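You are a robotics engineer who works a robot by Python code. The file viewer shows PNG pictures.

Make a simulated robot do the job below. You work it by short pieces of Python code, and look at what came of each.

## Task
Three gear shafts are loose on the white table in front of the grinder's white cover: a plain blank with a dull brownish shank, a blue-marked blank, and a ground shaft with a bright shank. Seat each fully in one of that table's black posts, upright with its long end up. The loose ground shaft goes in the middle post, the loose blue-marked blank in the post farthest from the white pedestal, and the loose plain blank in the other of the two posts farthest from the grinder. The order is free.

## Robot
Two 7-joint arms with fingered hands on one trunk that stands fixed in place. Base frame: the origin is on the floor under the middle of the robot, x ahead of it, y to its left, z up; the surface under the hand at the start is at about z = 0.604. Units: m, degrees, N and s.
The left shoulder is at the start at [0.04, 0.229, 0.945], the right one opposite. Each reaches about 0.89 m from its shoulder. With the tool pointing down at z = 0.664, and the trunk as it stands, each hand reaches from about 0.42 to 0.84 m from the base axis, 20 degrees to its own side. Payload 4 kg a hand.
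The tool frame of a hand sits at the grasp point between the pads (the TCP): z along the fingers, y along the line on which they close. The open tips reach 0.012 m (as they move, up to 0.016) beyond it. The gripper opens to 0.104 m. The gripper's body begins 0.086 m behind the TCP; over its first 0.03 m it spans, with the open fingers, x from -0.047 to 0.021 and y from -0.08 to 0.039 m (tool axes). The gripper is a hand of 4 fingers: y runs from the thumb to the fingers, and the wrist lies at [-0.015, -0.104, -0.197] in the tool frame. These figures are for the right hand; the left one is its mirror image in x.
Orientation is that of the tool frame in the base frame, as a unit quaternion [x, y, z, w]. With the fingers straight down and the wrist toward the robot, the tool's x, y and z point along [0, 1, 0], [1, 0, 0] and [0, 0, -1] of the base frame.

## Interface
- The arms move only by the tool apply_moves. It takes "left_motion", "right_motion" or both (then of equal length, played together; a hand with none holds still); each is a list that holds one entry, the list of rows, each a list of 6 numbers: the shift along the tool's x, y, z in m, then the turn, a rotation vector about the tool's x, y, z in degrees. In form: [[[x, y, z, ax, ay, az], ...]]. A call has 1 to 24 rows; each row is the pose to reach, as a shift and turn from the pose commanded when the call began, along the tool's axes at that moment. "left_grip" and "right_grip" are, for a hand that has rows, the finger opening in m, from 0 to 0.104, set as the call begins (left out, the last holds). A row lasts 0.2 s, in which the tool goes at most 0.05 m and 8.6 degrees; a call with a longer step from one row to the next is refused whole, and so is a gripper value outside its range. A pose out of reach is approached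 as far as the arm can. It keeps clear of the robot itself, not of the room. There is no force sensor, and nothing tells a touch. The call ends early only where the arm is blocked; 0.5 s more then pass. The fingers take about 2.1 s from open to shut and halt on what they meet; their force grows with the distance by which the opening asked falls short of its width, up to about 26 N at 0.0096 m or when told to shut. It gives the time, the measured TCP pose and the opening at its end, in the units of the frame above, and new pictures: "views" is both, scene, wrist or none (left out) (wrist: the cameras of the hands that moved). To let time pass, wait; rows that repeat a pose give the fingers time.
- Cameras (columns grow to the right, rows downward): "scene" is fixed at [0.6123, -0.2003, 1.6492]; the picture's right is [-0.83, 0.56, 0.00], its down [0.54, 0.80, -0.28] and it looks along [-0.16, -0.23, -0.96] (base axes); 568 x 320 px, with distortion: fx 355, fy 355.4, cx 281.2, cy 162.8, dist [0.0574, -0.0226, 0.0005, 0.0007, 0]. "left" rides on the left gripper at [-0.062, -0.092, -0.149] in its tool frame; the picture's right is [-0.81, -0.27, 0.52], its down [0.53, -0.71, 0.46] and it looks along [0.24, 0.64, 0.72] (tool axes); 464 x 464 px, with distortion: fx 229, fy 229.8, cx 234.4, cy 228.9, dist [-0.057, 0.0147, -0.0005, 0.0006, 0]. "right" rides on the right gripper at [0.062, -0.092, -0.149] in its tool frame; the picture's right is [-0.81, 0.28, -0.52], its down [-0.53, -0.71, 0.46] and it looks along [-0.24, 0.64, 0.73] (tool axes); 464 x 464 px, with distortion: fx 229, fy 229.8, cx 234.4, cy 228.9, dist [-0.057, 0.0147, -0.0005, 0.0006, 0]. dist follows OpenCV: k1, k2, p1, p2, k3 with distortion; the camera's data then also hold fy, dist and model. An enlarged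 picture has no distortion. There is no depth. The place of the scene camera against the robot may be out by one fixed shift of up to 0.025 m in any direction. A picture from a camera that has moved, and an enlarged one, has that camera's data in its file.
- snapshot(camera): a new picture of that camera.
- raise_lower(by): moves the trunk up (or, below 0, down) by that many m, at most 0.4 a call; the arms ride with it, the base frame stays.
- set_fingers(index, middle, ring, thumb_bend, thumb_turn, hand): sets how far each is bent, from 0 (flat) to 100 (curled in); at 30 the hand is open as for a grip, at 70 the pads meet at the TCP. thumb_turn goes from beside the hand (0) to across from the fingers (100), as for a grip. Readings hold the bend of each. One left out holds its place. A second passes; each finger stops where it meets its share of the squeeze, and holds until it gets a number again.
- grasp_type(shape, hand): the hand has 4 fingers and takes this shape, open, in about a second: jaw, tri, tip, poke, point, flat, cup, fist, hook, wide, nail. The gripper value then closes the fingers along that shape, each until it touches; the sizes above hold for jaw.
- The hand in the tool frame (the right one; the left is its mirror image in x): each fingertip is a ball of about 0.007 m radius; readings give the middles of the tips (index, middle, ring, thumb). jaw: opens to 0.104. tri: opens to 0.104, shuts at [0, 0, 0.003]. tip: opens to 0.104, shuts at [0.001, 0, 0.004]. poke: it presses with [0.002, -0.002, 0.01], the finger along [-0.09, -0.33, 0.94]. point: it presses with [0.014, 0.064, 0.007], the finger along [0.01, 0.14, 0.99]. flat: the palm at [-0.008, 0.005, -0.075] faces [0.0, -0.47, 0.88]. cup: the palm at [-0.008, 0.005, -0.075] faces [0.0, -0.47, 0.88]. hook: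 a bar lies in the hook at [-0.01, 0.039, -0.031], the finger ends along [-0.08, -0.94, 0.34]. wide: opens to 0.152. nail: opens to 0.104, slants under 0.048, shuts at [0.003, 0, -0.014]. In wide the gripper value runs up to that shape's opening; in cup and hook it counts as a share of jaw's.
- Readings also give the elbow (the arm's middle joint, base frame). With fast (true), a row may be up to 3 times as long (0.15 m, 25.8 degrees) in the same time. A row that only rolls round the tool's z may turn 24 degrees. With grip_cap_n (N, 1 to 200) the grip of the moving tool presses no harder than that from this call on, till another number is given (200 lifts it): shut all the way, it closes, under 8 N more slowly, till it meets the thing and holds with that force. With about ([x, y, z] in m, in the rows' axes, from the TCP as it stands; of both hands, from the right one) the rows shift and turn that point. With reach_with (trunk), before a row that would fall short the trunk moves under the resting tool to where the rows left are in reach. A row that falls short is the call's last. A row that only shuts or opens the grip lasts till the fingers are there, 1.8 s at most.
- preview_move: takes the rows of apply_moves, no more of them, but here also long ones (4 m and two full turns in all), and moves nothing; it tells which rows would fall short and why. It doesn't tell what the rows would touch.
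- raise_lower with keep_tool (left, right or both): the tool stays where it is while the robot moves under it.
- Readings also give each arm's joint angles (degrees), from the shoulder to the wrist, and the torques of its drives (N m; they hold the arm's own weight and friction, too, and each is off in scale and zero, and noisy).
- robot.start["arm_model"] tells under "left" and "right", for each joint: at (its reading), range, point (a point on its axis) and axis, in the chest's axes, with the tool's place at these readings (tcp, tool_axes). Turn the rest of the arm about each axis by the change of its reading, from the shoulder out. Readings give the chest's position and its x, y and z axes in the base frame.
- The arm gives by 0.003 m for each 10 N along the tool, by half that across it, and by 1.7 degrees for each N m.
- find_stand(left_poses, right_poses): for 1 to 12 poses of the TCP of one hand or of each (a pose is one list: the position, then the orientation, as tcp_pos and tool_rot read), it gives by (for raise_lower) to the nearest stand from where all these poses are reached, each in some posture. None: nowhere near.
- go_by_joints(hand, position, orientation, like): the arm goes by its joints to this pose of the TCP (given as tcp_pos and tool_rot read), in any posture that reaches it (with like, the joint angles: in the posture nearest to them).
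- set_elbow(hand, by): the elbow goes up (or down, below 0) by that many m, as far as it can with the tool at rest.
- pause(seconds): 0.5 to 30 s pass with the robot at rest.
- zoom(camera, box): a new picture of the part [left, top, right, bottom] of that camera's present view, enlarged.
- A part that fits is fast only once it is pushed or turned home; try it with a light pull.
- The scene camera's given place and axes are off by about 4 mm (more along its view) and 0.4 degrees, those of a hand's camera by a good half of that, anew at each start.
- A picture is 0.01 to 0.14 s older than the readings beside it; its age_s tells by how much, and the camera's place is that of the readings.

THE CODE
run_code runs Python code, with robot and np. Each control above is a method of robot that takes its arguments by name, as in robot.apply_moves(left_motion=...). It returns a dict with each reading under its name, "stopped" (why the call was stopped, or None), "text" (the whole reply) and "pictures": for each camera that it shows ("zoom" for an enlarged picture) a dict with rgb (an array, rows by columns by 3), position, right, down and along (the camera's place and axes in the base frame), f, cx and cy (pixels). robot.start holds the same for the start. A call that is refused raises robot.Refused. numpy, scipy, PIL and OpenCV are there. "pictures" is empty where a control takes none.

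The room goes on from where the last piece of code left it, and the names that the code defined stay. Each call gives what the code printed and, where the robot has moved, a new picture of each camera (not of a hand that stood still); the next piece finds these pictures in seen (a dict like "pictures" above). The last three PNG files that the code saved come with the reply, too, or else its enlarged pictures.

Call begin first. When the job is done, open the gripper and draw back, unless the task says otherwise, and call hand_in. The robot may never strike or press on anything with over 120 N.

Request:
begin()

```text
The code runs in /workdir/runs/start0.
time_s: 0.0
left_tcp_pos: [0.5195, -0.0455, 0.9926]
left_tool_rot: [0.706, 0.709, 0.0, -0.001]
left_gripper_width: 0.1037
left_shape: jaw
left_bend: [30.0, 30.0, 30.0, 30.0, 97.0]
left_fingertips: [[-0.0053, 0.0575, 0.0033], [0.0112, 0.0592, 0.0038], [0.0279, 0.06, 0.0003], [0.001, -0.0593, 0.0018]]
left_joint angles: [99.4, 4.6, -57.1, 90.1, 58.0, -116.7, 69.4]
left_joint torques: [18.98, 0.79, 7.64, -1.09, -0.56, 0.46, 0.27]
left_elbow: [0.3787, 0.2343, 1.0166]
right_tcp_pos: [0.4189, -0.4634, 0.9928]
right_tool_rot: [0.706, 0.708, 0.0, 0.001]
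right_gripper_width: 0.1037
right_shape: jaw
right_bend: [30.0, 30.0, 30.0, 30.0, 97.0]
right_fingertips: [[0.0068, 0.0577, 0.0031], [-0.0101, 0.0588, 0.0038], [-0.0281, 0.0599, 0.0001], [-0.0007, -0.0586, 0.0026]]
right_joint angles: [23.5, 106.5, 8.5, 108.3, 103.5, -79.1, 20.1]
right_joint torques: [6.41, 12.4, 5.95, -1.85, -0.13, 0.66, -0.16]
right_elbow: [0.0254, -0.5572, 1.0503]
trunk travel left (down, up): [-0.15, 0.357]
chest position: [0.014, -0.0006, 0.945]
chest axes: [[0.9999, 0.0005, -0.0134], [-0.0005, 1.0, 0.0], [0.0134, 0.0, 0.9999]]
at 0 s; pictures: scene, right, left
```

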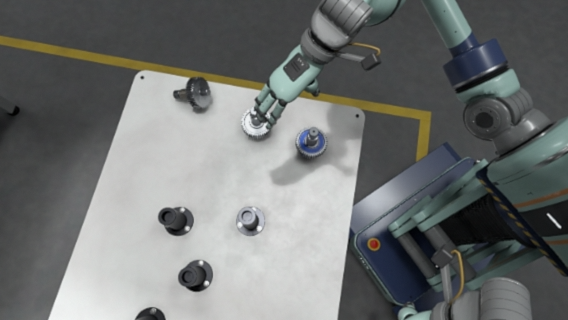

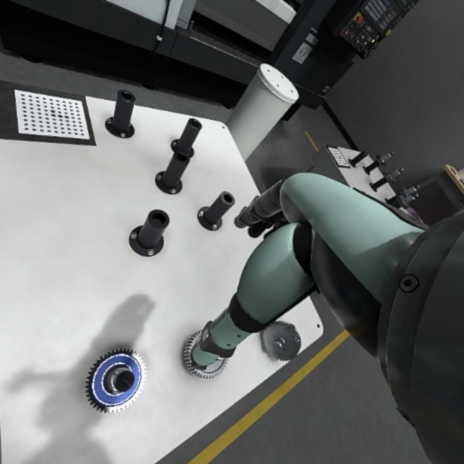

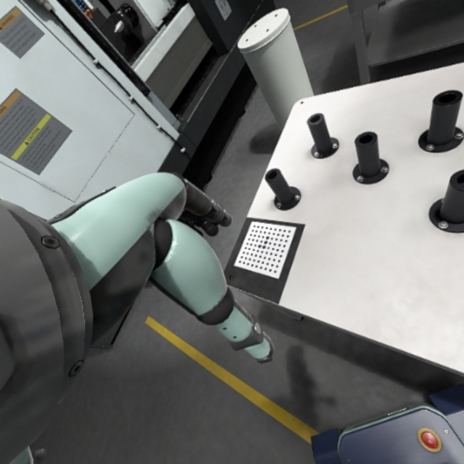

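```python
import json
s=robot.start
print(s.keys())
for k,v in s.items():
    if k not in('pictures','text'): print(k,v)
for c,p in s['pictures'].items():
    print(c,{k:v for k,v in p.items() if k!='rgb'})
z=robot.zoom(camera='scene',box=[150,60,350,180])
print(z['text'])
z=robot.zoom(camera='scene',box=[110,180,330,320])
```

```text
dict_keys(['stopped', 'text', 'time_s', 'left_tcp_pos', 'left_tool_rot', 'left_gripper_width', 'left_shape', 'left_bend', 'left_fingertips', 'left_joint angles', 'left_joint torques', 'left_elbow', 'right_tcp_pos', 'right_tool_rot', 'right_gripper_width', 'right_shape', 'right_bend', 'right_fingertips', 'right_joint angles', 'right_joint torques', 'right_elbow', 'trunk travel left (down, up)', 'chest position', 'chest axes', 'pictures', 'arm_model'])
stopped None
time_s 0.0
left_tcp_pos [0.5195, -0.0455, 0.9926]
left_tool_rot [0.706, 0.709, 0.0, -0.001]
left_gripper_width 0.1037
left_shape jaw
left_bend [30.0, 30.0, 30.0, 30.0, 97.0]
left_fingertips [[-0.0053, 0.0575, 0.0033], [0.0112, 0.0592, 0.0038], [0.0279, 0.06, 0.0003], [0.001, -0.0593, 0.0018]]
left_joint angles [99.4, 4.6, -57.1, 90.1, 58.0, -116.7, 69.4]
left_joint torques [18.98, 0.79, 7.64, -1.09, -0.56, 0.46, 0.27]
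left_elbow [0.3787, 0.2343, 1.0166]
right_tcp_pos [0.4189, -0.4634, 0.9928]
right_tool_rot [0.706, 0.708, 0.0, 0.001]
right_gripper_width 0.1037
right_shape jaw
right_bend [30.0, 30.0, 30.0, 30.0, 97.0]
right_fingertips [[0.0068, 0.0577, 0.0031], [-0.0101, 0.0588, 0.0038], [-0.0281, 0.0599, 0.0001], [-0.0007, -0.0586, 0.0026]]
right_joint angles [23.5, 106.5, 8.5, 108.3, 103.5, -79.1, 20.1]
right_joint torques [6.41, 12.4, 5.95, -1.85, -0.13, 0.66, -0.16]
right_elbow [0.0254, -0.5572, 1.0503]
trunk travel left (down, up) [-0.15, 0.357]
chest position [0.014, -0.0006, 0.945]
chest axes [[0.9999, 0.0005, -0.0134], [-0.0005, 1.0, 0.0], [0.0134, 0.0, 0.9999]]
arm_model {'left': {'at': [99.4, 4.57, -57.05, 90.12, 58.02, -116.7, 69.39], 'range': [[-66.0, 170.0], [-23.0, 147.0], [-147.0, 147.0], [2.0, 144.0], [-164.0, 164.0], [-115.0, 115.0], [-172.0, 172.0]], 'point': [[0.0273, 0.158, 0.0007], [0.0273, 0.2289, 0.0007], [0.1287, 0.2372, 0.0189], [0.3644, 0.2309, 0.078], [0.391, 0.1488, 0.1385], [0.3841, -0.0306, 0.2559], [0.4184, -0.0305, 0.2128]], 'axis': [[0.0, -1.0, 0.0], [-0.1765, 0.0, 0.9843], [-0.9812, -0.0796, -0.1759], [0.1907, -0.5422, -0.8183], [0.0323, 0.8366, -0.5468], [-0.7312, -0.3531, -0.5836], [-0.6232, -0.0019, 0.7821]], 'slides': [False, False, False, False, False, False, False], 'tcp': [0.4939, -0.0453, 0.0615], 'tool_axes': [[-0.0021, 1.0, 0.0007], [0.9996, 0.0021, 0.0271], [0.0271, 0.0008, -0.9996]]}, 'right': {'at': [23.46, 106.53, 8.46, 108.27, 103.48, -79.13, 20.11], 'range': [[-66.0, 170.0], [-23.0, 147.0], [-147.0, 147.0], [2.0, 144.0], [-164.0, 164.0], [-115.0, 115.0], [-172.0, 172.0]], 'point': [[0.0273, -0.1579, 0.0007], [0.0273, -0.2289, 0.0007], [0.0152, -0.328, 0.0275], [0.0128, -0.5579, 0.1064], [0.102, -0.5508, 0.162], [0.2819, -0.4778, 0.2535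], [0.3161, -0.4778, 0.2104]], 'axis': [[0.0, -1.0, 0.0], [-0.9119, 0.0, -0.4105], [-0.1168, -0.9587, 0.2594], [-0.5234, 0.2814, 0.8043], [0.8381, 0.3403, 0.4263], [0.2715, -0.9381, 0.215], [0.6226, 0.0008, -0.7825]], 'slides': [False, False, False, False, False, False, False], 'tcp': [0.3914, -0.4627, 0.059], 'tool_axes': [[-0.0027, 1.0, -0.0011], [0.9997, 0.0027, 0.0263], [0.0263, -0.001, -0.9997]]}}
scene {'position': array([ 0.6123, -0.2003,  1.6492]), 'right': array([-0.8273,  0.5618,  0.    ]), 'down': array([ 0.5399,  0.7951, -0.2763]), 'along': array([-0.1553, -0.2286, -0.9611]), 'f': 355.0, 'cx': 281.2, 'cy': 162.8, 'fy': 355.4, 'dist': array([ 0.0574, -0.0226,  0.0005,  0.0007,  0.    ]), 'model': 'radial', 'age_s': 0.098}
right {'position': array([ 0.3265, -0.4013,  1.1428]), 'right': array([ 0.2785, -0.8086,  0.5182]), 'down': array([-0.7109, -0.5364, -0.4548]), 'along': array([ 0.6457, -0.2417, -0.7243]), 'f': 229.0, 'cx': 234.4, 'cy': 228.9, 'fy': 229.8, 'dist': array([-0.057 ,  0.0147, -0.0005,  0.0006,  0.    ]), 'model': 'radial', 'age_s': 0.032}
left {'position': array([ 0.4282, -0.1072,  1.1418]), 'right': array([-0.2719, -0.8109, -0.5181]), 'down': array([-0.7142,  0.5309, -0.4562]), 'along': array([ 0.6449,  0.246 , -0.7235]), 'f': 229.0, 'cx': 234.4, 'cy': 228.9, 'fy': 229.8, 'dist': array([-0.057 ,  0.0147, -0.0005,  0.0006,  0.    ]), 'model': 'radial', 'age_s': 0.028}
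2.67 times; it has an f, cx and cy of its own
at 0 s; pictures: 002_zoom.png, 003_zoom.png
```

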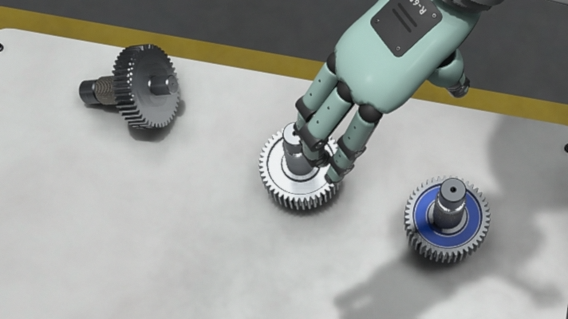

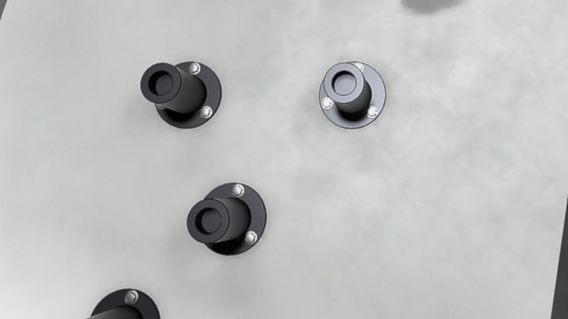

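```python
import numpy as np, cv2
from PIL import Image
from scipy.spatial.transform import Rotation as R
np.set_printoptions(precision=4,suppress=True,linewidth=150)
def K(p): return np.array([[p['f'],0,p['cx']],[0,p.get('fy',p['f']),p['cy']],[0,0,1.]])
def D(p):
    d=p.get('dist',None)
    return np.zeros(5) if d is None else np.array(d,float)
def Rc(p): return np.array([p['right'],p['down'],p['along']],float)
def ray(p,u,v):
    x=cv2.undistortPoints(np.array([[[u,v]]],float),K(p),D(p))[0,0]
    d=Rc(p).T@np.array([x[0],x[1],1.]); return np.array(p['position'],float),d/np.linalg.norm(d)
def onz(p,u,v,z):
    o,d=ray(p,u,v); return o+d*(z-o[2])/d[2]
def proj(p,P):
    P=np.atleast_2d(np.array(P,float)); c=(P-np.array(p['position']))@Rc(p).T
    return cv2.projectPoints(c,np.zeros(3),np.zeros(3),K(p),D(p))[0][:,0]
def tri(obs):
    A=np.zeros((3,3));b=np.zeros(3);rs=[]
    for p,u,v in obs:
        o,d=ray(p,u,v);M=np.eye(3)-np.outer(d,d);A+=M;b+=M@o;rs.append((o,M))
    X=np.linalg.solve(A,b);return X,[float(np.linalg.norm(M@(X-o))) for o,M in rs]
def save(img,name,s=1):
    im=Image.fromarray(np.asarray(img).astype(np.uint8))
    if s!=1: im=im.resize((int(im.width*s),int(im.height*s)),Image.LANCZOS)
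    im.save(name)
def zoom(cam,box):
    return robot.zoom(camera=cam,box=[int(b) for b in box])['pictures']['zoom']
S0=robot.start['pictures']
za=zoom('scene',[150,68,245,121]); zb=zoom('scene',[210,96,305,149]); zc=zoom('scene',[265,116,360,169])
print({k:v for k,v in za.items() if k!='rgb'}, za['rgb'].shape)
for n,(u,v) in dict(A=(197,100),B=(256,127),C=(311,146),p1=(250,221),p2=(177,221),p3=(197,276),p4=(151,320),c1=(137,70),c2=(366,111)).items():
    print(n,onz(S0['scene'],u,v,0.604))
```

```text
{'position': array([ 0.6123, -0.2003,  1.6492]), 'right': array([-0.8273,  0.5618,  0.    ]), 'down': array([ 0.5399,  0.7951, -0.2763]), 'along': array([-0.1553, -0.2286, -0.9611]), 'f': 2141.2, 'cx': 785.4, 'cy': 569.0, 'age_s': 0.098} (319, 568, 3)
A [ 0.5494 -0.7744  0.604 ]
B [ 0.4432 -0.5906  0.604 ]
C [ 0.3365 -0.4418  0.604 ]
p1 [ 0.618 -0.354  0.604]
p2 [ 0.7931 -0.4737  0.604 ]
p3 [ 0.8216 -0.3097  0.604 ]
p4 [ 0.9781 -0.2829  0.604 ]
c1 [ 0.6566 -0.9754  0.604 ]
c2 [ 0.1239 -0.4391  0.604 ]
at 0 s; pictures: 004_zoom.png, 005_zoom.png, 006_zoom.png
```

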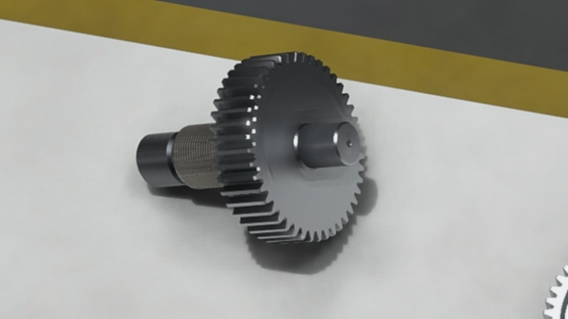

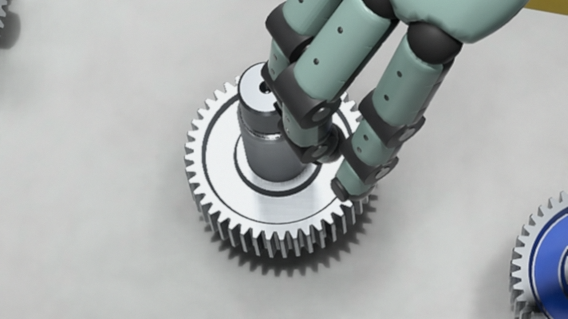

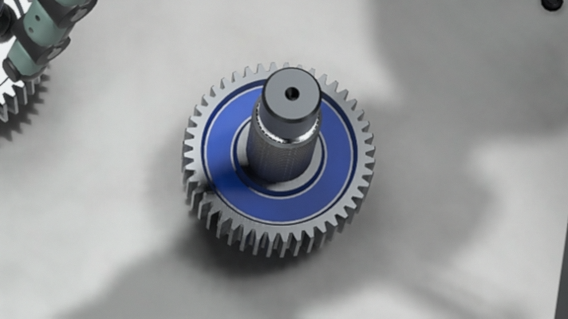

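```python
z1=zoom('right',[85,75,265,255]); z2=zoom('left',[250,70,464,284]); z3=zoom('right',[70,290,310,440])
print(z1['rgb'].shape,z3['rgb'].shape)
```

```text
(464, 464, 3) (464, 464, 3)
at 0 s; pictures: 007_zoom.png, 008_zoom.png, 009_zoom.png
```

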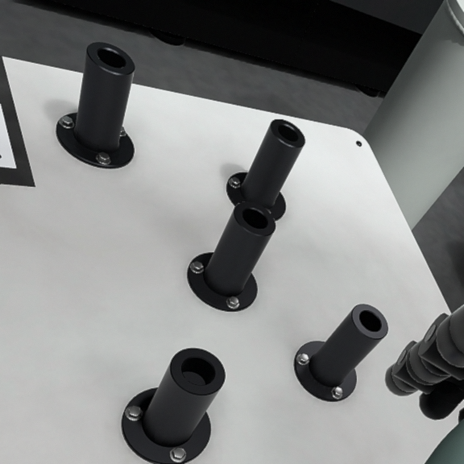

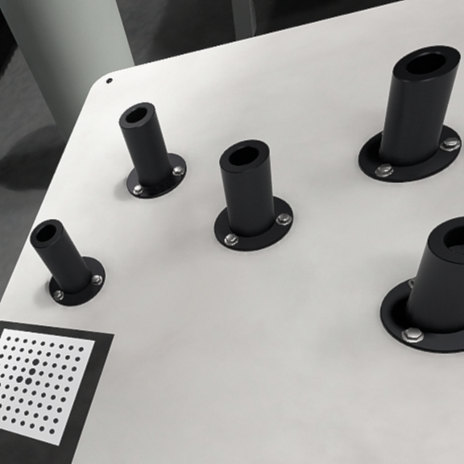

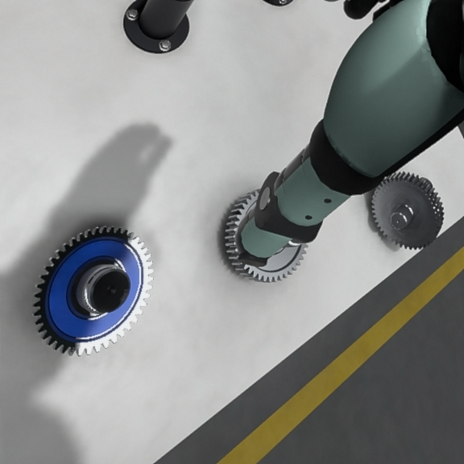

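```python
zs=zoom('scene',[110,180,330,320])
o=dict(P1=[(z1,198,371),(zs,344,81)],P2=[(z1,370,321),(z2,426,64),(zs,161,83)],P3=[(z1,254,219),(z2,244,155),(zs,209,220)],P4=[(z1,288,133),(z2,137,115)],P5=[(z1,111,58),(z2,45,234)])
for n,ob in o.items():
    print(n,tri(ob),tri(ob[:2]))
print('ped',tri([(S0['right'],279,84),(S0['left'],264,30)]))
print('corner hole',tri([(z1,359,144),(z2,109,81)]))
for uv in [(150,320),(310,437)]: print(onz(S0['left'],*uv,0))
for uv in [(185,165),(245,80),(120,270)]: print('grinder',onz(S0['left'],*uv,0))
for uv in [(30,60),(240,105),(320,110)]: print('grinder',onz(S0['right'],*uv,0))
print('blue top',tri([(zc,292,94),(z3,113,288)]))
print('plain short end',tri([(za,349,144),(z3,399,220)]))
```

```text
P1 (array([ 0.6187, -0.3667,  0.6999]), [0.009352990984250138, 0.009352990984250046]) (array([ 0.6187, -0.3667,  0.6999]), [0.009352990984250138, 0.009352990984250046])
P2 (array([ 0.7868, -0.4843,  0.7159]), [0.009120379072000829, 0.005253107463440793, 0.014023424265893841]) (array([ 0.79  , -0.494 ,  0.7127]), [0.0006576391383748, 0.00065763913837508])
P3 (array([ 0.8179, -0.3242,  0.7142]), [0.006814629078737776, 0.007146332620763281, 0.013451691624665158]) (array([ 0.8173, -0.3313,  0.7147]), [0.0009154947933545035, 0.0009154947933545811])
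P4 (array([ 0.9837, -0.2964,  0.7154]), [0.00046750305822756955, 0.00046750305822764593]) (array([ 0.9837, -0.2964,  0.7154]), [0.00046750305822756955, 0.00046750305822764593])
P5 (array([ 0.8963, -0.1142,  0.7135]), [5.9983759228424567e-05, 5.998375922849005e-05]) (array([ 0.8963, -0.1142,  0.7135]), [5.9983759228424567e-05, 5.998375922849005e-05])
ped (array([ 1.7738, -0.472 ,  0.7311]), [0.0020094803933319956, 0.002009480393331992])
corner hole (array([ 1.2695, -0.3649,  0.5981]), [0.001291665714614323, 0.0012916657146146])
[1.1627 1.1163 0.    ]
[0.3211 0.2947 0.    ]
grinder [2.5641 0.5393 0.    ]
grinder [ 3.2577 -0.4749  0.    ]
grinder [1.8006 1.4783 0.    ]
grinder [1.5669 0.8426 0.    ]
grinder [ 2.8998 -0.3223  0.    ]
grinder [ 4.8229 -1.4656  0.    ]
blue top (array([ 0.3319, -0.4628,  0.6961]), [0.011461499249035691, 0.011461499249035695])
plain short end (array([ 0.5067, -0.7494,  0.6791]), [0.012206705045315845, 0.012206705045316029])
at 0 s; pictures: 010_zoom.png
```

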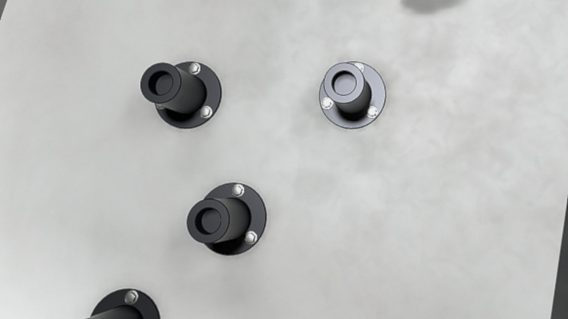

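```python
from scipy.spatial.transform import Slerp
ST=dict(robot.start)
def upd(r):
    for k,v in r.items():
        if k not in('pictures','text'): ST[k]=v
    return r
def pose(h): return np.array(ST[h+'_tcp_pos'],float),R.from_quat(ST[h+'_tool_rot'])
def mkrows(p0,R0,wps,step=0.03,astep=6.5):
    rows=[];pa,Ra=p0,R0
    for pb,Rb in wps:
        pb=np.array(pb,float)
        n=max(1,int(np.ceil(max(np.linalg.norm(pb-pa)/step,np.degrees((Ra.inv()*Rb).magnitude())/astep))))
        rv=(Ra.inv()*Rb).as_rotvec()
        for i in range(1,n+1):
            t=i/n;p=pa+(pb-pa)*t;Q=Ra*R.from_rotvec(rv*t)
            rows.append((p,Q))
        pa,Ra=pb,Rb
    return rows
def rel(p0,R0,rows): return [[float(x) for x in list(R0.inv().apply(p-p0))+list((R0.inv()*Q).as_rotvec(degrees=True))] for p,Q in rows]
def show(h):
    p,Q=pose(h); print(h,'p',p,'x',Q.apply([1,0,0]),'z',Q.apply([0,0,1]),'w',ST[h+'_gripper_width'],'q',ST[h+'_joint angles'],'el',ST[h+'_elbow'],'chest z',ST['chest position'][2])
def mv(h,wps,step=0.03,astep=6.5,quiet=False,**kw):
    if isinstance(wps,tuple): wps=[wps]
    p0,R0=pose(h); rows=mkrows(p0,R0,wps,step,astep)
    while rows:
        ch,rows=rows[:24],rows[24:]
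        r=upd(robot.apply_moves(**{h+'_motion':[rel(p0,R0,ch)]},**kw))
        if r['stopped']: print('STOPPED',r['stopped']); print(r['text'][:600]); break
        p0,R0=ch[-1]
    if not quiet: show(h)
    return r
def pv(h,wps):
    if isinstance(wps,tuple): wps=[wps]
    p0,R0=pose(h); r=robot.preview_move(**{h+'_motion':[rel(p0,R0,[(np.array(p,float),Q) for p,Q in wps])]}); print(r['text']); return r
def Rxz(x,z):
    z=np.array(z,float);z/=np.linalg.norm(z);x=np.array(x,float);x-=z*(x@z);x/=np.linalg.norm(x)
    return R.from_matrix(np.array([x,np.cross(z,x),z]).T)
DOWN=Rxz([0,1,0],[0,0,-1])
def Rz(a): return R.from_euler('z',a,degrees=True)
V=[]
def snap(cam):
    p=robot.snapshot(camera=cam)['pictures'][cam]
    if cam!='scene': p['tcp']=pose(cam)
    p['cam']=cam; V.append(p); return p
for c in S0:
    p=dict(S0[c]);p['cam']=c
    if c!='scene':p['tcp']=pose(c)
    V.append(p)
pv('right',([0.42,-0.66,0.86],Rz(-20)*DOWN))
r=mv('right',([0.42,-0.66,0.86],Rz(-20)*DOWN))
print(r['text'])
```

```text
every row is in reach
right fingertips at the last pose, as now bent (base frame): [[0.474, -0.674, 0.857], [0.469, -0.69, 0.856], [0.463, -0.706, 0.86], [0.362, -0.639, 0.858]]
right p [ 0.4186 -0.6595  0.8624] x [0.3412 0.94   0.0002] z [-0.0067  0.0026 -1.    ] w 0.1034 q [45.0, 107.6, -39.4, 92.8, 94.9, -59.4, 13.5] el [-0.0059, -0.5625, 1.0217] chest z 0.9445
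time_s: 2.8
left_tcp_pos: [0.5197, -0.0452, 0.9924]
left_tool_rot: [0.705, 0.709, 0.001, -0.001]
left_gripper_width: 0.1037
left_shape: jaw
left_bend: [30.0, 30.0, 30.0, 30.0, 97.0]
left_fingertips: [[-0.0053, 0.0575, 0.0033], [0.0112, 0.0592, 0.0038], [0.0279, 0.06, 0.0003], [0.001, -0.0593, 0.0018]]
left_joint angles: [99.3, 4.6, -57.1, 90.2, 58.0, -116.7, 69.4]
left_joint torques: [19.03, 0.58, 7.78, -1.0, -0.59, 0.47, 0.31]
left_elbow: [0.3787, 0.2343, 1.0166]
right_tcp_pos: [0.4186, -0.6595, 0.8624]
right_tool_rot: [0.819, 0.574, -0.002, -0.003]
right_gripper_width: 0.1034
right_shape: jaw
right_bend: [30.0, 30.0, 30.0, 30.0, 97.0]
right_fingertips: [[0.0068, 0.0577, 0.0031], [-0.0101, 0.0588, 0.0038], [-0.0281, 0.0599, 0.0001], [-0.0007, -0.0586, 0.0026]]
right_joint angles: [45.0, 107.6, -39.4, 92.8, 94.9, -59.4, 13.5]
right_joint torques: [5.76, 11.45, 6.87, -0.76, 0.08, 0.66, -0.17]
right_elbow: [-0.0059, -0.5625, 1.0217]
right joints allow a turn about the tool's z of: [60.0, -80.0]
trunk travel left (down, up): [-0.15, 0.357]
chest position: [0.0119, -0.0017, 0.9445]
chest axes: [[0.9999, 0.0004, -0.0132], [-0.0004, 1.0, 0.0], [0.0132, 0.0, 0.9999]]
at 3 s; pictures: scene, right
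```

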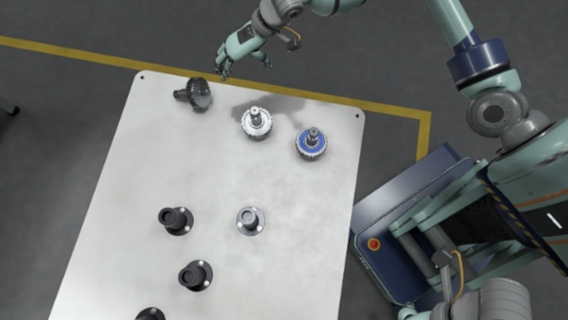

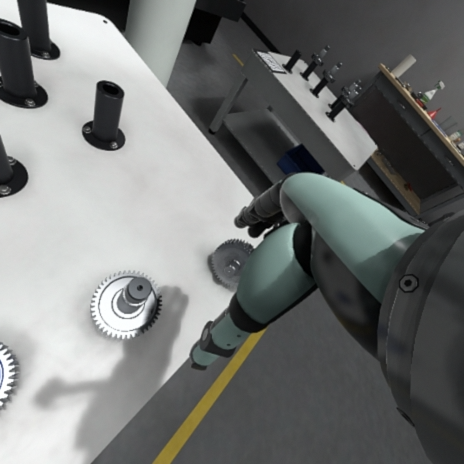

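```python
def zm(cam,P,half):
    p=snap(cam); u,v=proj(p,P)[0]
    if cam=='scene': box=[u-half*1.775,v-half,u+half*1.775,v+half]; W,H=568,320
    else: box=[u-half,v-half,u+half,v+half]; W,H=464,464
    dx=max(0,-box[0])-max(0,box[2]-W); dy=max(0,-box[1])-max(0,box[3]-H)
    box=[box[0]+dx,box[1]+dy,box[2]+dx,box[3]+dy]
    z=zoom(cam,np.round(box)); z['cam']=cam
    if cam!='scene': z['tcp']=pose(cam)
    V.append(z); z['id']=len(V)-1; print('view',z['id'],cam); return z
a1=zm('right',[0.44,-0.6,0.67],50)
a2=zm('right',[0.79,-0.494,0.66],50)
a3=zm('scene',[0.445,-0.575,0.66],27)
```

```text
view 4 right
view 6 right
view 8 scene
at 3 s; pictures: 015_zoom.png, 017_zoom.png, 019_zoom.png
```

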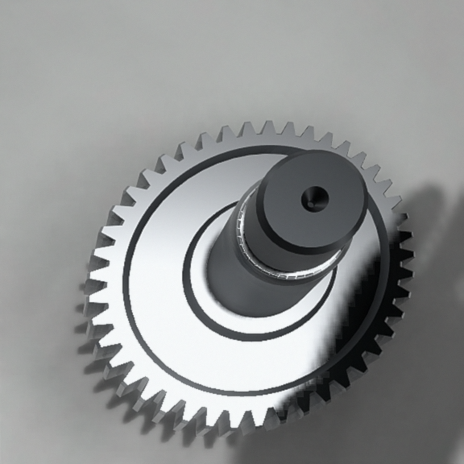

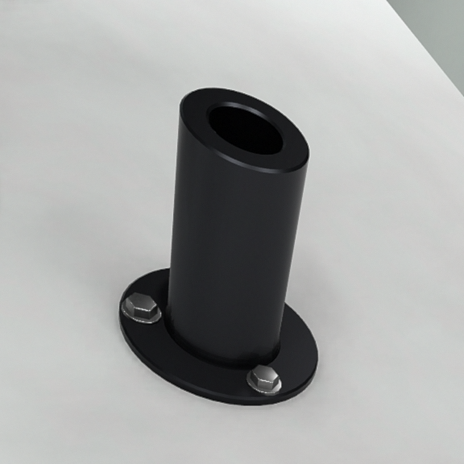

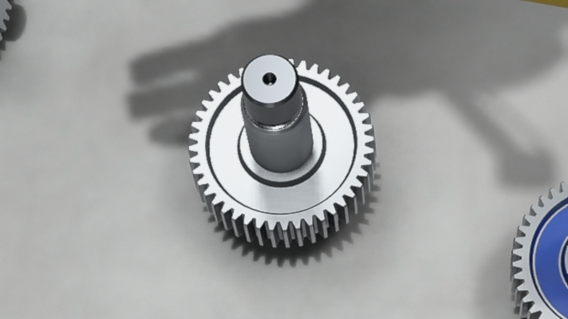

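```python
CAM={}
for h in('left','right'):
    p=V[[v['cam'] for v in V].index(h)]; tp,tR=p['tcp']
    CAM[h]=(tR.inv().apply(np.array(p['position'])-tp),Rc(p)@tR.as_matrix()); print(CAM[h])
def fakecam(h,p,Q):
    c,M=CAM[h]; A=M@Q.as_matrix().T
    d=dict(S0[h]); d.update(position=np.array(p)+Q.apply(c),right=A[0],down=A[1],along=A[2]); return d
G=dict(plain=[0.55,-0.78,0.645],gr=[0.44,-0.59,0.68],blue=[0.33,-0.46,0.68],P1=[0.62,-0.375,0.714],P2=[0.79,-0.494,0.714],P3=[0.817,-0.331,0.714])
def tryview(h,p,Q):
    c=fakecam(h,p,Q); print('cam',c['position'],{k:np.round(proj(c,g)[0]).tolist() for k,g in G.items()})
tryview('right',[0.5,-0.84,0.82],Rz(-45)*DOWN)
tryview('right',[0.52,-0.82,0.82],Rz(-70)*DOWN)
tryview('right',[0.45,-0.84,0.80],Rz(-20)*DOWN)
pv('right',([0.45,-0.84,0.80],Rz(-20)*DOWN))
pv('right',([0.52,-0.82,0.82],Rz(-70)*DOWN))
```

```text
(array([-0.0611, -0.0918, -0.1492]), array([[-0.8105, -0.2746,  0.5173],
       [ 0.5333, -0.7113,  0.458 ],
       [ 0.2422,  0.647 ,  0.7229]]))
(array([ 0.0621, -0.092 , -0.1502]), array([[-0.8101,  0.2769, -0.5167],
       [-0.5337, -0.7131,  0.4545],
       [-0.2425,  0.644 ,  0.7256]]))
cam [ 0.4789 -0.731   0.9702] {'plain': [112.0, 291.0], 'gr': [-469.0, 762.0], 'blue': [3473131652479.0, -3432436304015.0], 'P1': [-396029089447.0, 32184793437.0], 'P2': [-1880.0, -401.0], 'P3': [-7392686.0, -1711730.0]}
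cam [ 0.5469 -0.7123  0.9702] {'plain': [128.0, 318.0], 'gr': [-67.0, 798.0], 'blue': [-200712.0, 596475.0], 'P1': [175828.0, -109892.0], 'P2': [-892720.0, 90945.0], 'P3': [42918.0, -8140.0]}
cam [ 0.3848 -0.7501  0.9502] {'plain': [139.0, 233.0], 'gr': [-168.0, 279.0], 'blue': [-433985.0, 106933.0], 'P1': [-2513.0, -944.0], 'P2': [-51.0, -22.0], 'P3': [-612.0, -415.0]}
every row is in reach
right fingertips at the last pose, as now bent (base frame): [[0.506, -0.854, 0.796], [0.501, -0.871, 0.795], [0.495, -0.887, 0.799], [0.394, -0.82, 0.796]]
every row is in reach
right fingertips at the last pose, as now bent (base frame): [[0.545, -0.873, 0.816], [0.529, -0.879, 0.815], [0.513, -0.885, 0.819], [0.499, -0.765, 0.816]]
at 3 s; pictures: scene
```

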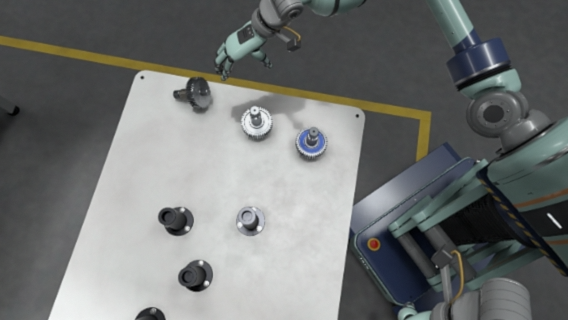

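```python
mv('right',([0.45,-0.84,0.80],Rz(-20)*DOWN))
b1=zm('right',G['plain'],55)
mv('right',([0.54,-0.82,0.82],Rz(-65)*DOWN))
b2=zm('right',G['plain'],60)
b3=zm('scene',np.array(G['plain'])+[0,0.02,0],27)
```

```text
right p [ 0.4483 -0.8403  0.7995] x [0.336  0.9419 0.0062] z [-0.003   0.0077 -1.    ] w 0.1034 q [84.2, 68.4, -29.5, 17.6, 59.7, -73.2, -39.5] el [0.1808, -0.5428, 0.9584] chest z 0.9445
view 10 right
right p [ 0.5356 -0.8185  0.821 ] x [0.8942 0.4477 0.0009] z [-0.0009  0.0039 -1.    ] w 0.1034 q [90.1, 55.7, -40.2, 18.6, 29.4, -69.0, 21.0] el [0.2478, -0.5007, 0.9683] chest z 0.9445
view 12 right
view 14 scene
at 7 s; pictures: scene, right, 025_zoom.png, 028_zoom.png, 030_zoom.png
```

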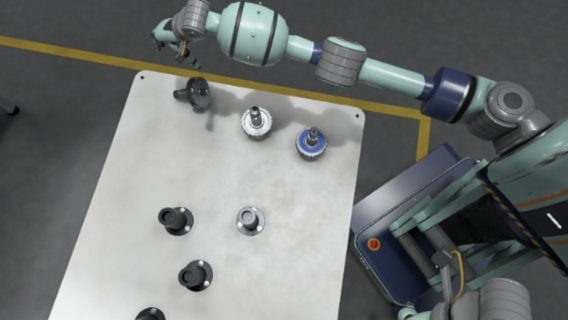

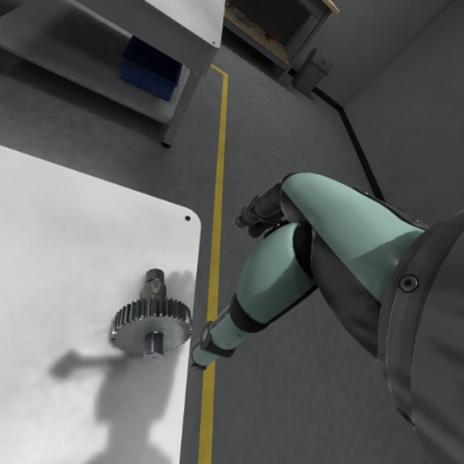

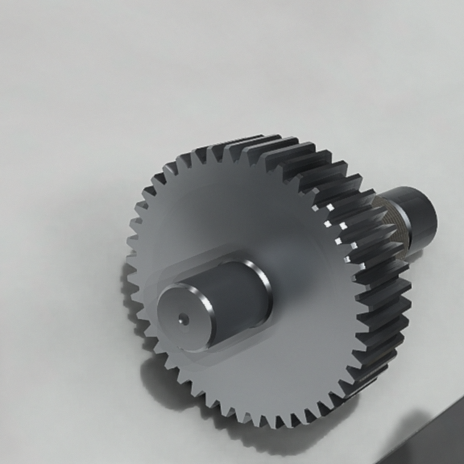

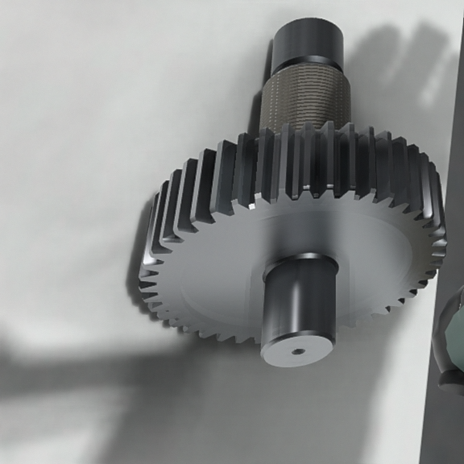

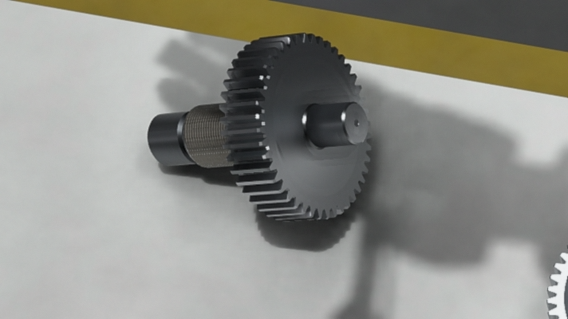

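```python
print(tri([(b1,183,320),(b2,299,351)]))
print('gr top',tri([(a1,315,199),(a3,269,79)]))
print('P2',tri([(z1,370,321),(z2,426,64),(a2,245,128)]))
# scene offset
from scipy.optimize import least_squares
pts={'s':(tri([(b1,183,320),(b2,299,351)])[0],b3,358,123),'P2':(tri([(z1,370,321),(z2,426,64),(a2,245,128)])[0],zs,161,83),'P3':(tri([(z1,254,219),(z2,244,155)])[0],zs,209,220)}
for k,(X,p,u,v) in pts.items(): print(k,X,X-onz(p,u,v,X[2]))
# table corner holes
v=V[11]
print(tri([(v,187.5,218),(V[2] if False else S0['right'],320,326)]))
def shifted(p,d):
    q=dict(p);q['position']=np.array(p['position'])+d;return q
```

```text
(array([ 0.5068, -0.7701,  0.6623]), [0.00010329795431423846, 0.00010329795431422789])
gr top (array([ 0.4383, -0.6083,  0.701 ]), [0.008956060399494016, 0.008956060399494235])
P2 (array([ 0.7884, -0.4929,  0.7143]), [0.0011112349170047545, 0.0006652896321574388, 0.0005682263147979821])
s [ 0.5068 -0.7701  0.6623] [-0.0026 -0.0242  0.    ]
P2 [ 0.7884 -0.4929  0.7143] [-0.0008 -0.0224  0.    ]
P3 [ 0.8173 -0.3313  0.7147] [-0.0013 -0.0206 -0.    ]
(array([ 0.6476, -0.9573,  0.6248]), [0.002902064521427036, 0.0029020645214268164])
at 7 s; pictures: none, as the robot has not moved
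```

```python
SO=np.array([-0.0015,-0.0225,0])
def fx(p): return shifted(p,SO) if (p.get('cam')=='scene' or abs(p['position'][2]-1.6492)<1e-4) else p
Xg,e=tri([(a1,315,199),(fx(a3),269,79)]);print('gr top',Xg,e)
Xb,e=tri([(fx(zc),292,94),(z3,113,288)]);print('blue top',Xb,e)
def basis(a):
    a=np.array(a,float);a/=np.linalg.norm(a);t=np.cross(a,[0,0,1.]) if abs(a[2])<0.9 else np.cross(a,[1.,0,0]);t/=np.linalg.norm(t);return a,t,np.cross(a,t)
def circ(c,a,r,n=120):
    a,u,w=basis(a);t=np.linspace(0,2*np.pi,n);return np.array(c)+r*(np.outer(np.cos(t),u)+np.outer(np.sin(t),w))
def cdist(p,uv,c,a,r):
    # signed distance in plane (px-scaled)
    P=proj(p,circ(c,a,r,361)); out=[]
    for q in uv:
        q=np.array(q,float);A=P[:-1];B=P[1:];d=B-A;t=np.clip(((q-A)*d).sum(1)/(d*d).sum(1),0,1);dd=np.linalg.norm(A+d*t[:,None]-q,axis=1);i=dd.argmin()
        out.append(dd[i]*np.sign(d[i,0]*(q-A[i])[1]-d[i,1]*(q-A[i])[0]))
    return np.array(out)
def overlay(p,circs,name,s=2,pts=None,gamma=1.0):
    im=p['rgb'].astype(np.float32)/255
    im=(im**gamma*255).astype(np.uint8)
    im=cv2.resize(im,None,fx=s,fy=s,interpolation=cv2.INTER_CUBIC); im=np.ascontiguousarray(im)
    for c,a,r in circs:
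        P=(proj(p,circ(c,a,r,90))+0.5)*s-0.5
        for q in P:
            if np.all(np.abs(q)<5000): cv2.circle(im,(int(round(q[0])),int(round(q[1]))),1,(255,0,0),-1)
    if pts is not None:
        for q in (proj(p,pts)+0.5)*s-0.5:
            if np.all(np.abs(q)<5000): cv2.circle(im,(int(round(q[0])),int(round(q[1]))),3,(0,255,0),-1)
    save(im,name)
# ground: gear top face
ga1=[(88,285),(101,227),(145,170),(204,133),(268,121),(330,133),(382,179),(414,247),(400,316),(345,385),(258,426),(190,414),(125,379),(95,322)]
ga3=[(189,148),(196,112),(228,73),(322,70),(362,104),(374,148),(358,198),(322,227),(280,234),(237,222),(203,193)]
f=lambda x:np.r_[cdist(a1,ga1,[Xg[0],Xg[1],x[0]],[0,0,1],x[1]),cdist(fx(a3),ga3,[Xg[0],Xg[1],x[0]],[0,0,1],x[1])]
r=least_squares(f,[0.65,0.045],diff_step=1e-4);print(r.x,r.fun.round(1))
ta1=[(257,200),(310,150),(367,200),(315,254)]
r=least_squares(lambda x:cdist(a1,ta1,Xg,[0,0,1],x[0]),[0.012],diff_step=1e-4);print('top r',r.x)
# lying
Xs=pts['s'][0]
lb1=[(127,245),(136,205),(165,165),(214,146),(262,151),(300,180),(337,236),(366,306),(367,366),(340,408),(283,429),(230,421),(185,392),(148,343),(130,293)]
lb2=[(139,286),(146,258),(183,221),(233,203),(298,193),(365,195),(415,212),(444,247),(430,277),(389,312),(235,343),(180,333),(148,310)]
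def ax(az,el): az,el=np.radians([az,el]);return np.array([np.cos(az)*np.cos(el),np.sin(az)*np.cos(el),np.sin(el)])
f=lambda x:np.r_[cdist(b1,lb1,Xs+x[2]*ax(x[0],x[1]),ax(x[0],x[1]),x[3]),cdist(b2,lb2,Xs+x[2]*ax(x[0],x[1]),ax(x[0],x[1]),x[3])]
r=least_squares(f,[-35,-25,0.025,0.045],diff_step=1e-4);print(r.x,r.fun.round(1))
AX=ax(*r.x[:2])
```

```text
gr top [ 0.437  -0.613   0.7229] [9.787193737302134e-05, 9.787193737314603e-05]
blue top [ 0.3346 -0.4691  0.719 ] [0.001104093955014735, 0.0011040939550147658]
[0.6423 0.0482] [ 1.7  2.6  0.7  1.3  1.4  1.8 -3.2  3.   0.5 -1.2  2.1 -5.6 -1.3 -1.6 -2.1 -1.1  1.2 -3.  -1.5 -0.1  3.1  3.9  1.6 -1.1 -1.5]
top r [0.0141]
[-42.0873 -22.7971   0.0252   0.0484] [ 2.1  2.   0.7 -1.3 -5.   0.6  8.5  2.8 -4.  -2.9  1.  -0.8 -1.4 -0.3  1.  -0.6 -2.7 -6.2 -2.6  0.9  2.4  4.5  2.8  4.5  0.8 -1.  -2.7 -1.2]
at 7 s; pictures: none, as the robot has not moved
```

```python
MOD=[(0,0.0105),(0.025,0.0105),(0.025,0.048),(0.045,0.048),(0.045,0.016),(0.097,0.016),(0.1,0.014),(0.12,0.014)]
def gear(X,a,M=None): return [(np.array(X)+np.array(a)*s,a,r) for s,r in (M or MOD)]
overlay(b1,gear(Xs,AX),'o1.png');overlay(b2,gear(Xs,AX),'o2.png');overlay(fx(b3),gear(Xs,AX),'o3.png')
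```

```text
at 7 s; pictures: o1.png, o2.png, o3.png
```

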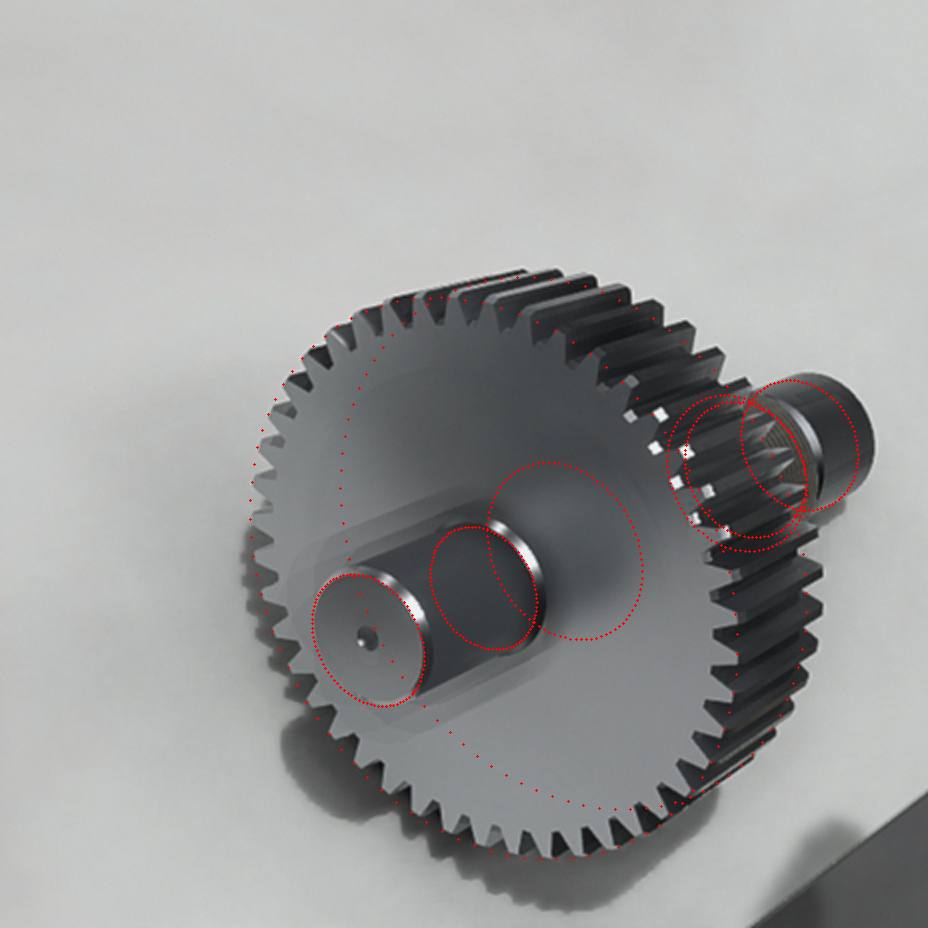

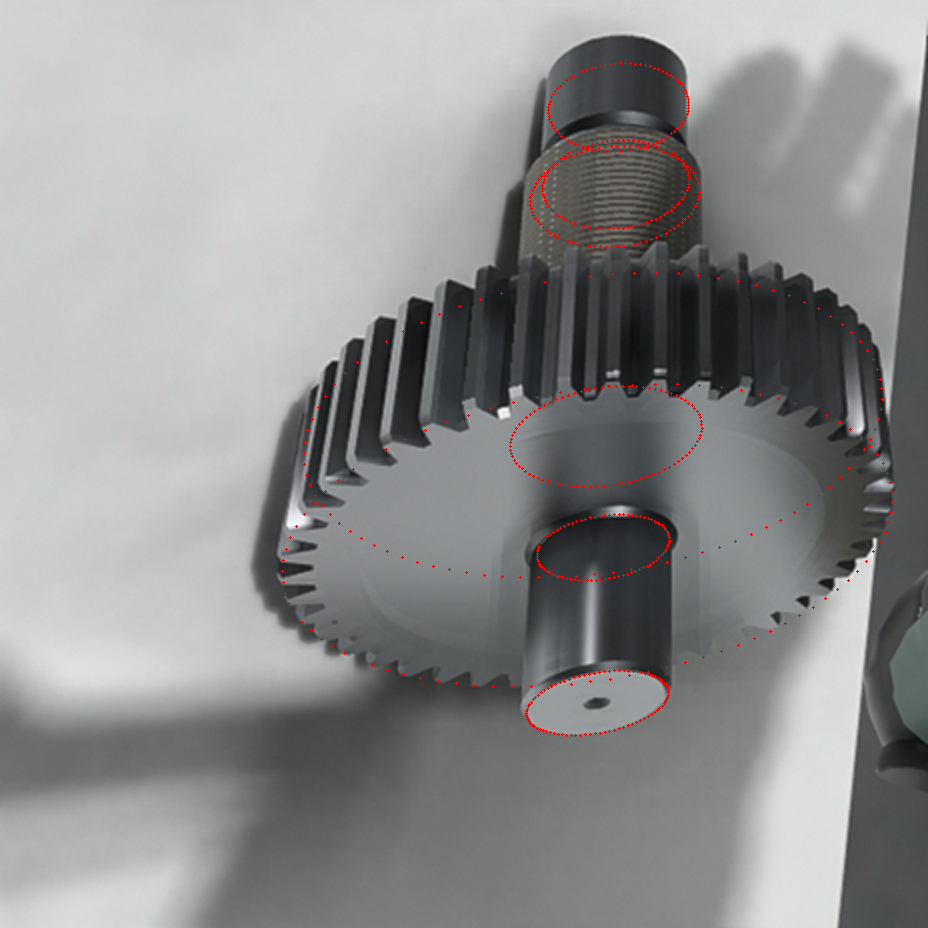

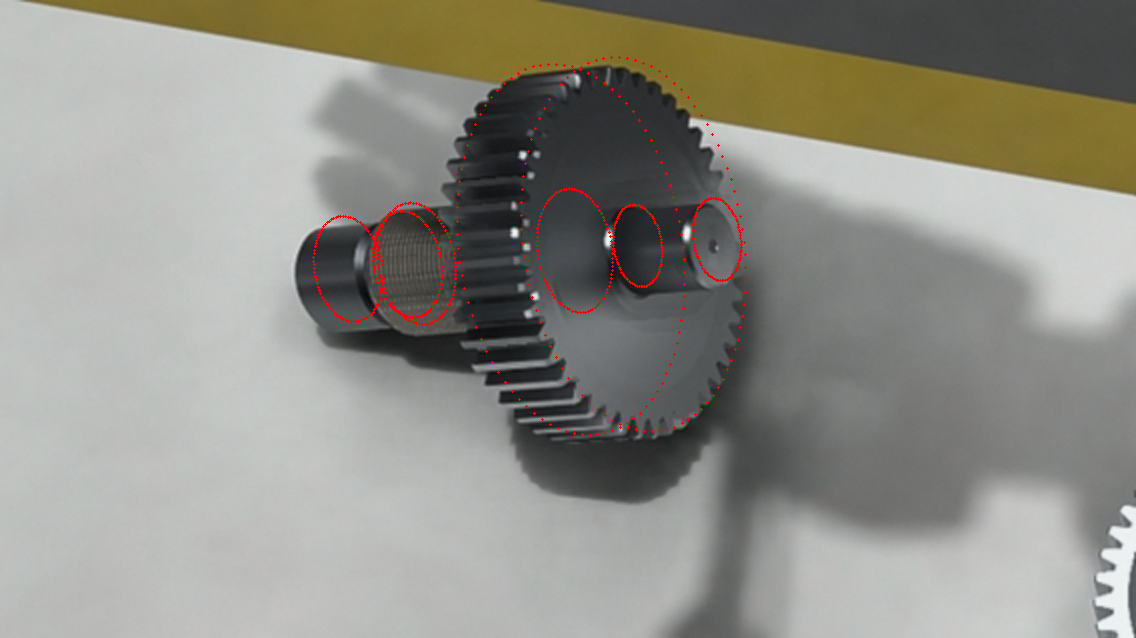

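```python
MOD=[(0,0.0115),(0.025,0.0115),(0.025,0.048),(0.048,0.048),(0.048,0.0165),(0.1,0.0165),(0.126,0.014)]
P2=pts['P2'][0]
overlay(a2,[(P2,[0,0,1],0.0125),(P2,[0,0,1],0.022),([P2[0],P2[1],0.604],[0,0,1],0.04)],'o1.png',gamma=0.5)
def SIDE(az,pitch=0):
    a=np.radians(az);t=np.radians(pitch)
    return Rxz([0,0,1],[np.cos(a)*np.cos(t),np.sin(a)*np.cos(t),-np.sin(t)])
pv('right',[([0.5,-0.65,0.92],Rz(-20)*DOWN),([0.55,-0.48,0.92],SIDE(28))])
```

```text
every row is in reach
right fingertips at the last pose, as now bent (base frame): [[0.578, -0.526, 0.92], [0.579, -0.527, 0.903], [0.576, -0.529, 0.886], [0.522, -0.424, 0.912]]
at 7 s; pictures: scene, o1.png
```

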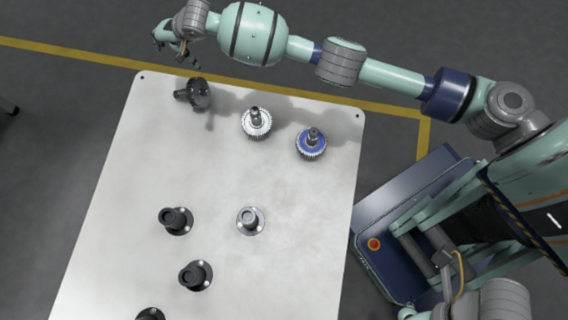

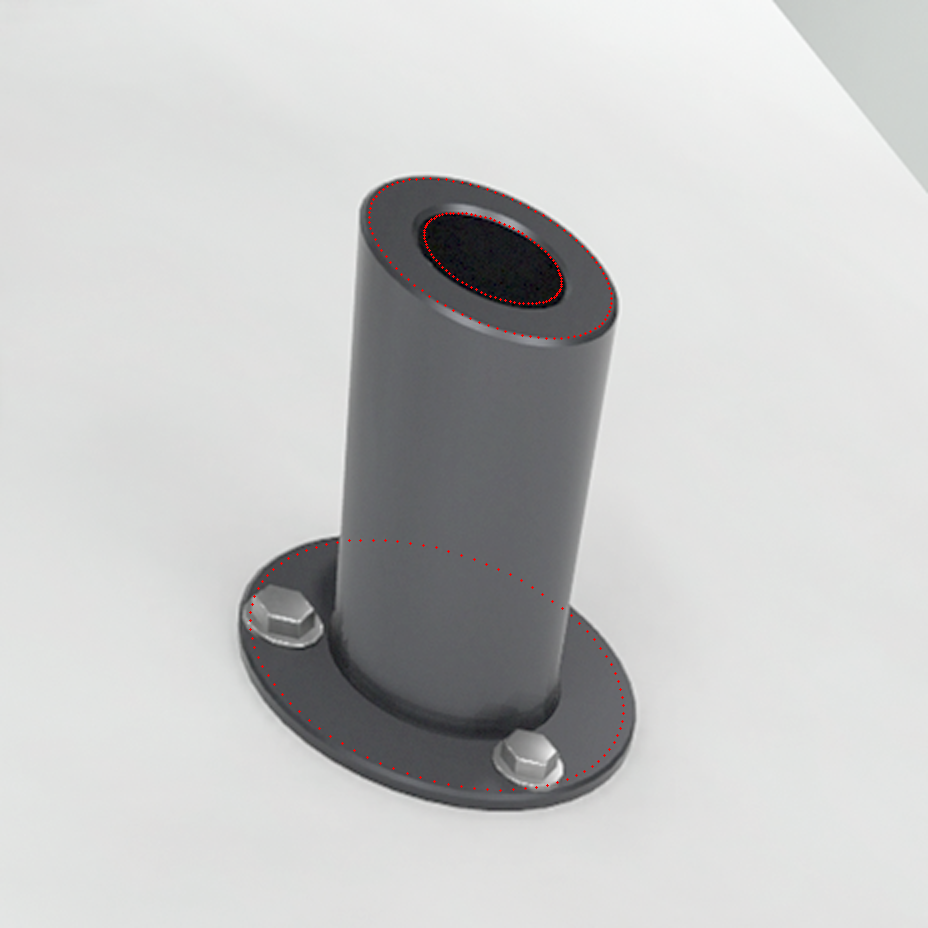

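```python
mv('right',[([0.5,-0.68,0.92],Rz(-20)*DOWN),([0.55,-0.48,0.92],SIDE(28))],right_grip=0.033)
print(ST['right_fingertips'],ST['right_bend'],ST['right_joint torques'])
c1=zm('scene',np.array([0.5,-0.48,0.92])-SO,50)
```

```text
right p [ 0.5471 -0.4784  0.9126] x [-0.0134  0.0185  0.9997] z [0.8823 0.4706 0.0031] w 0.0337 q [140.1, 106.0, -139.7, 122.4, -4.0, -30.7, 170.4] el [0.0088, -0.5669, 0.87] chest z 0.9441
[[0.0051, 0.0233, 0.0049], [-0.011, 0.0236, 0.0036], [-0.0266, 0.0246, 0.0], [0.0002, -0.0236, 0.0032]] [58.0, 57.0, 57.0, 57.0, 100.0] [6.93, -14.87, 7.11, 2.87, -0.41, 0.12, -0.15]
view 16 scene
at 13 s; pictures: scene, right, 036_zoom.png
```

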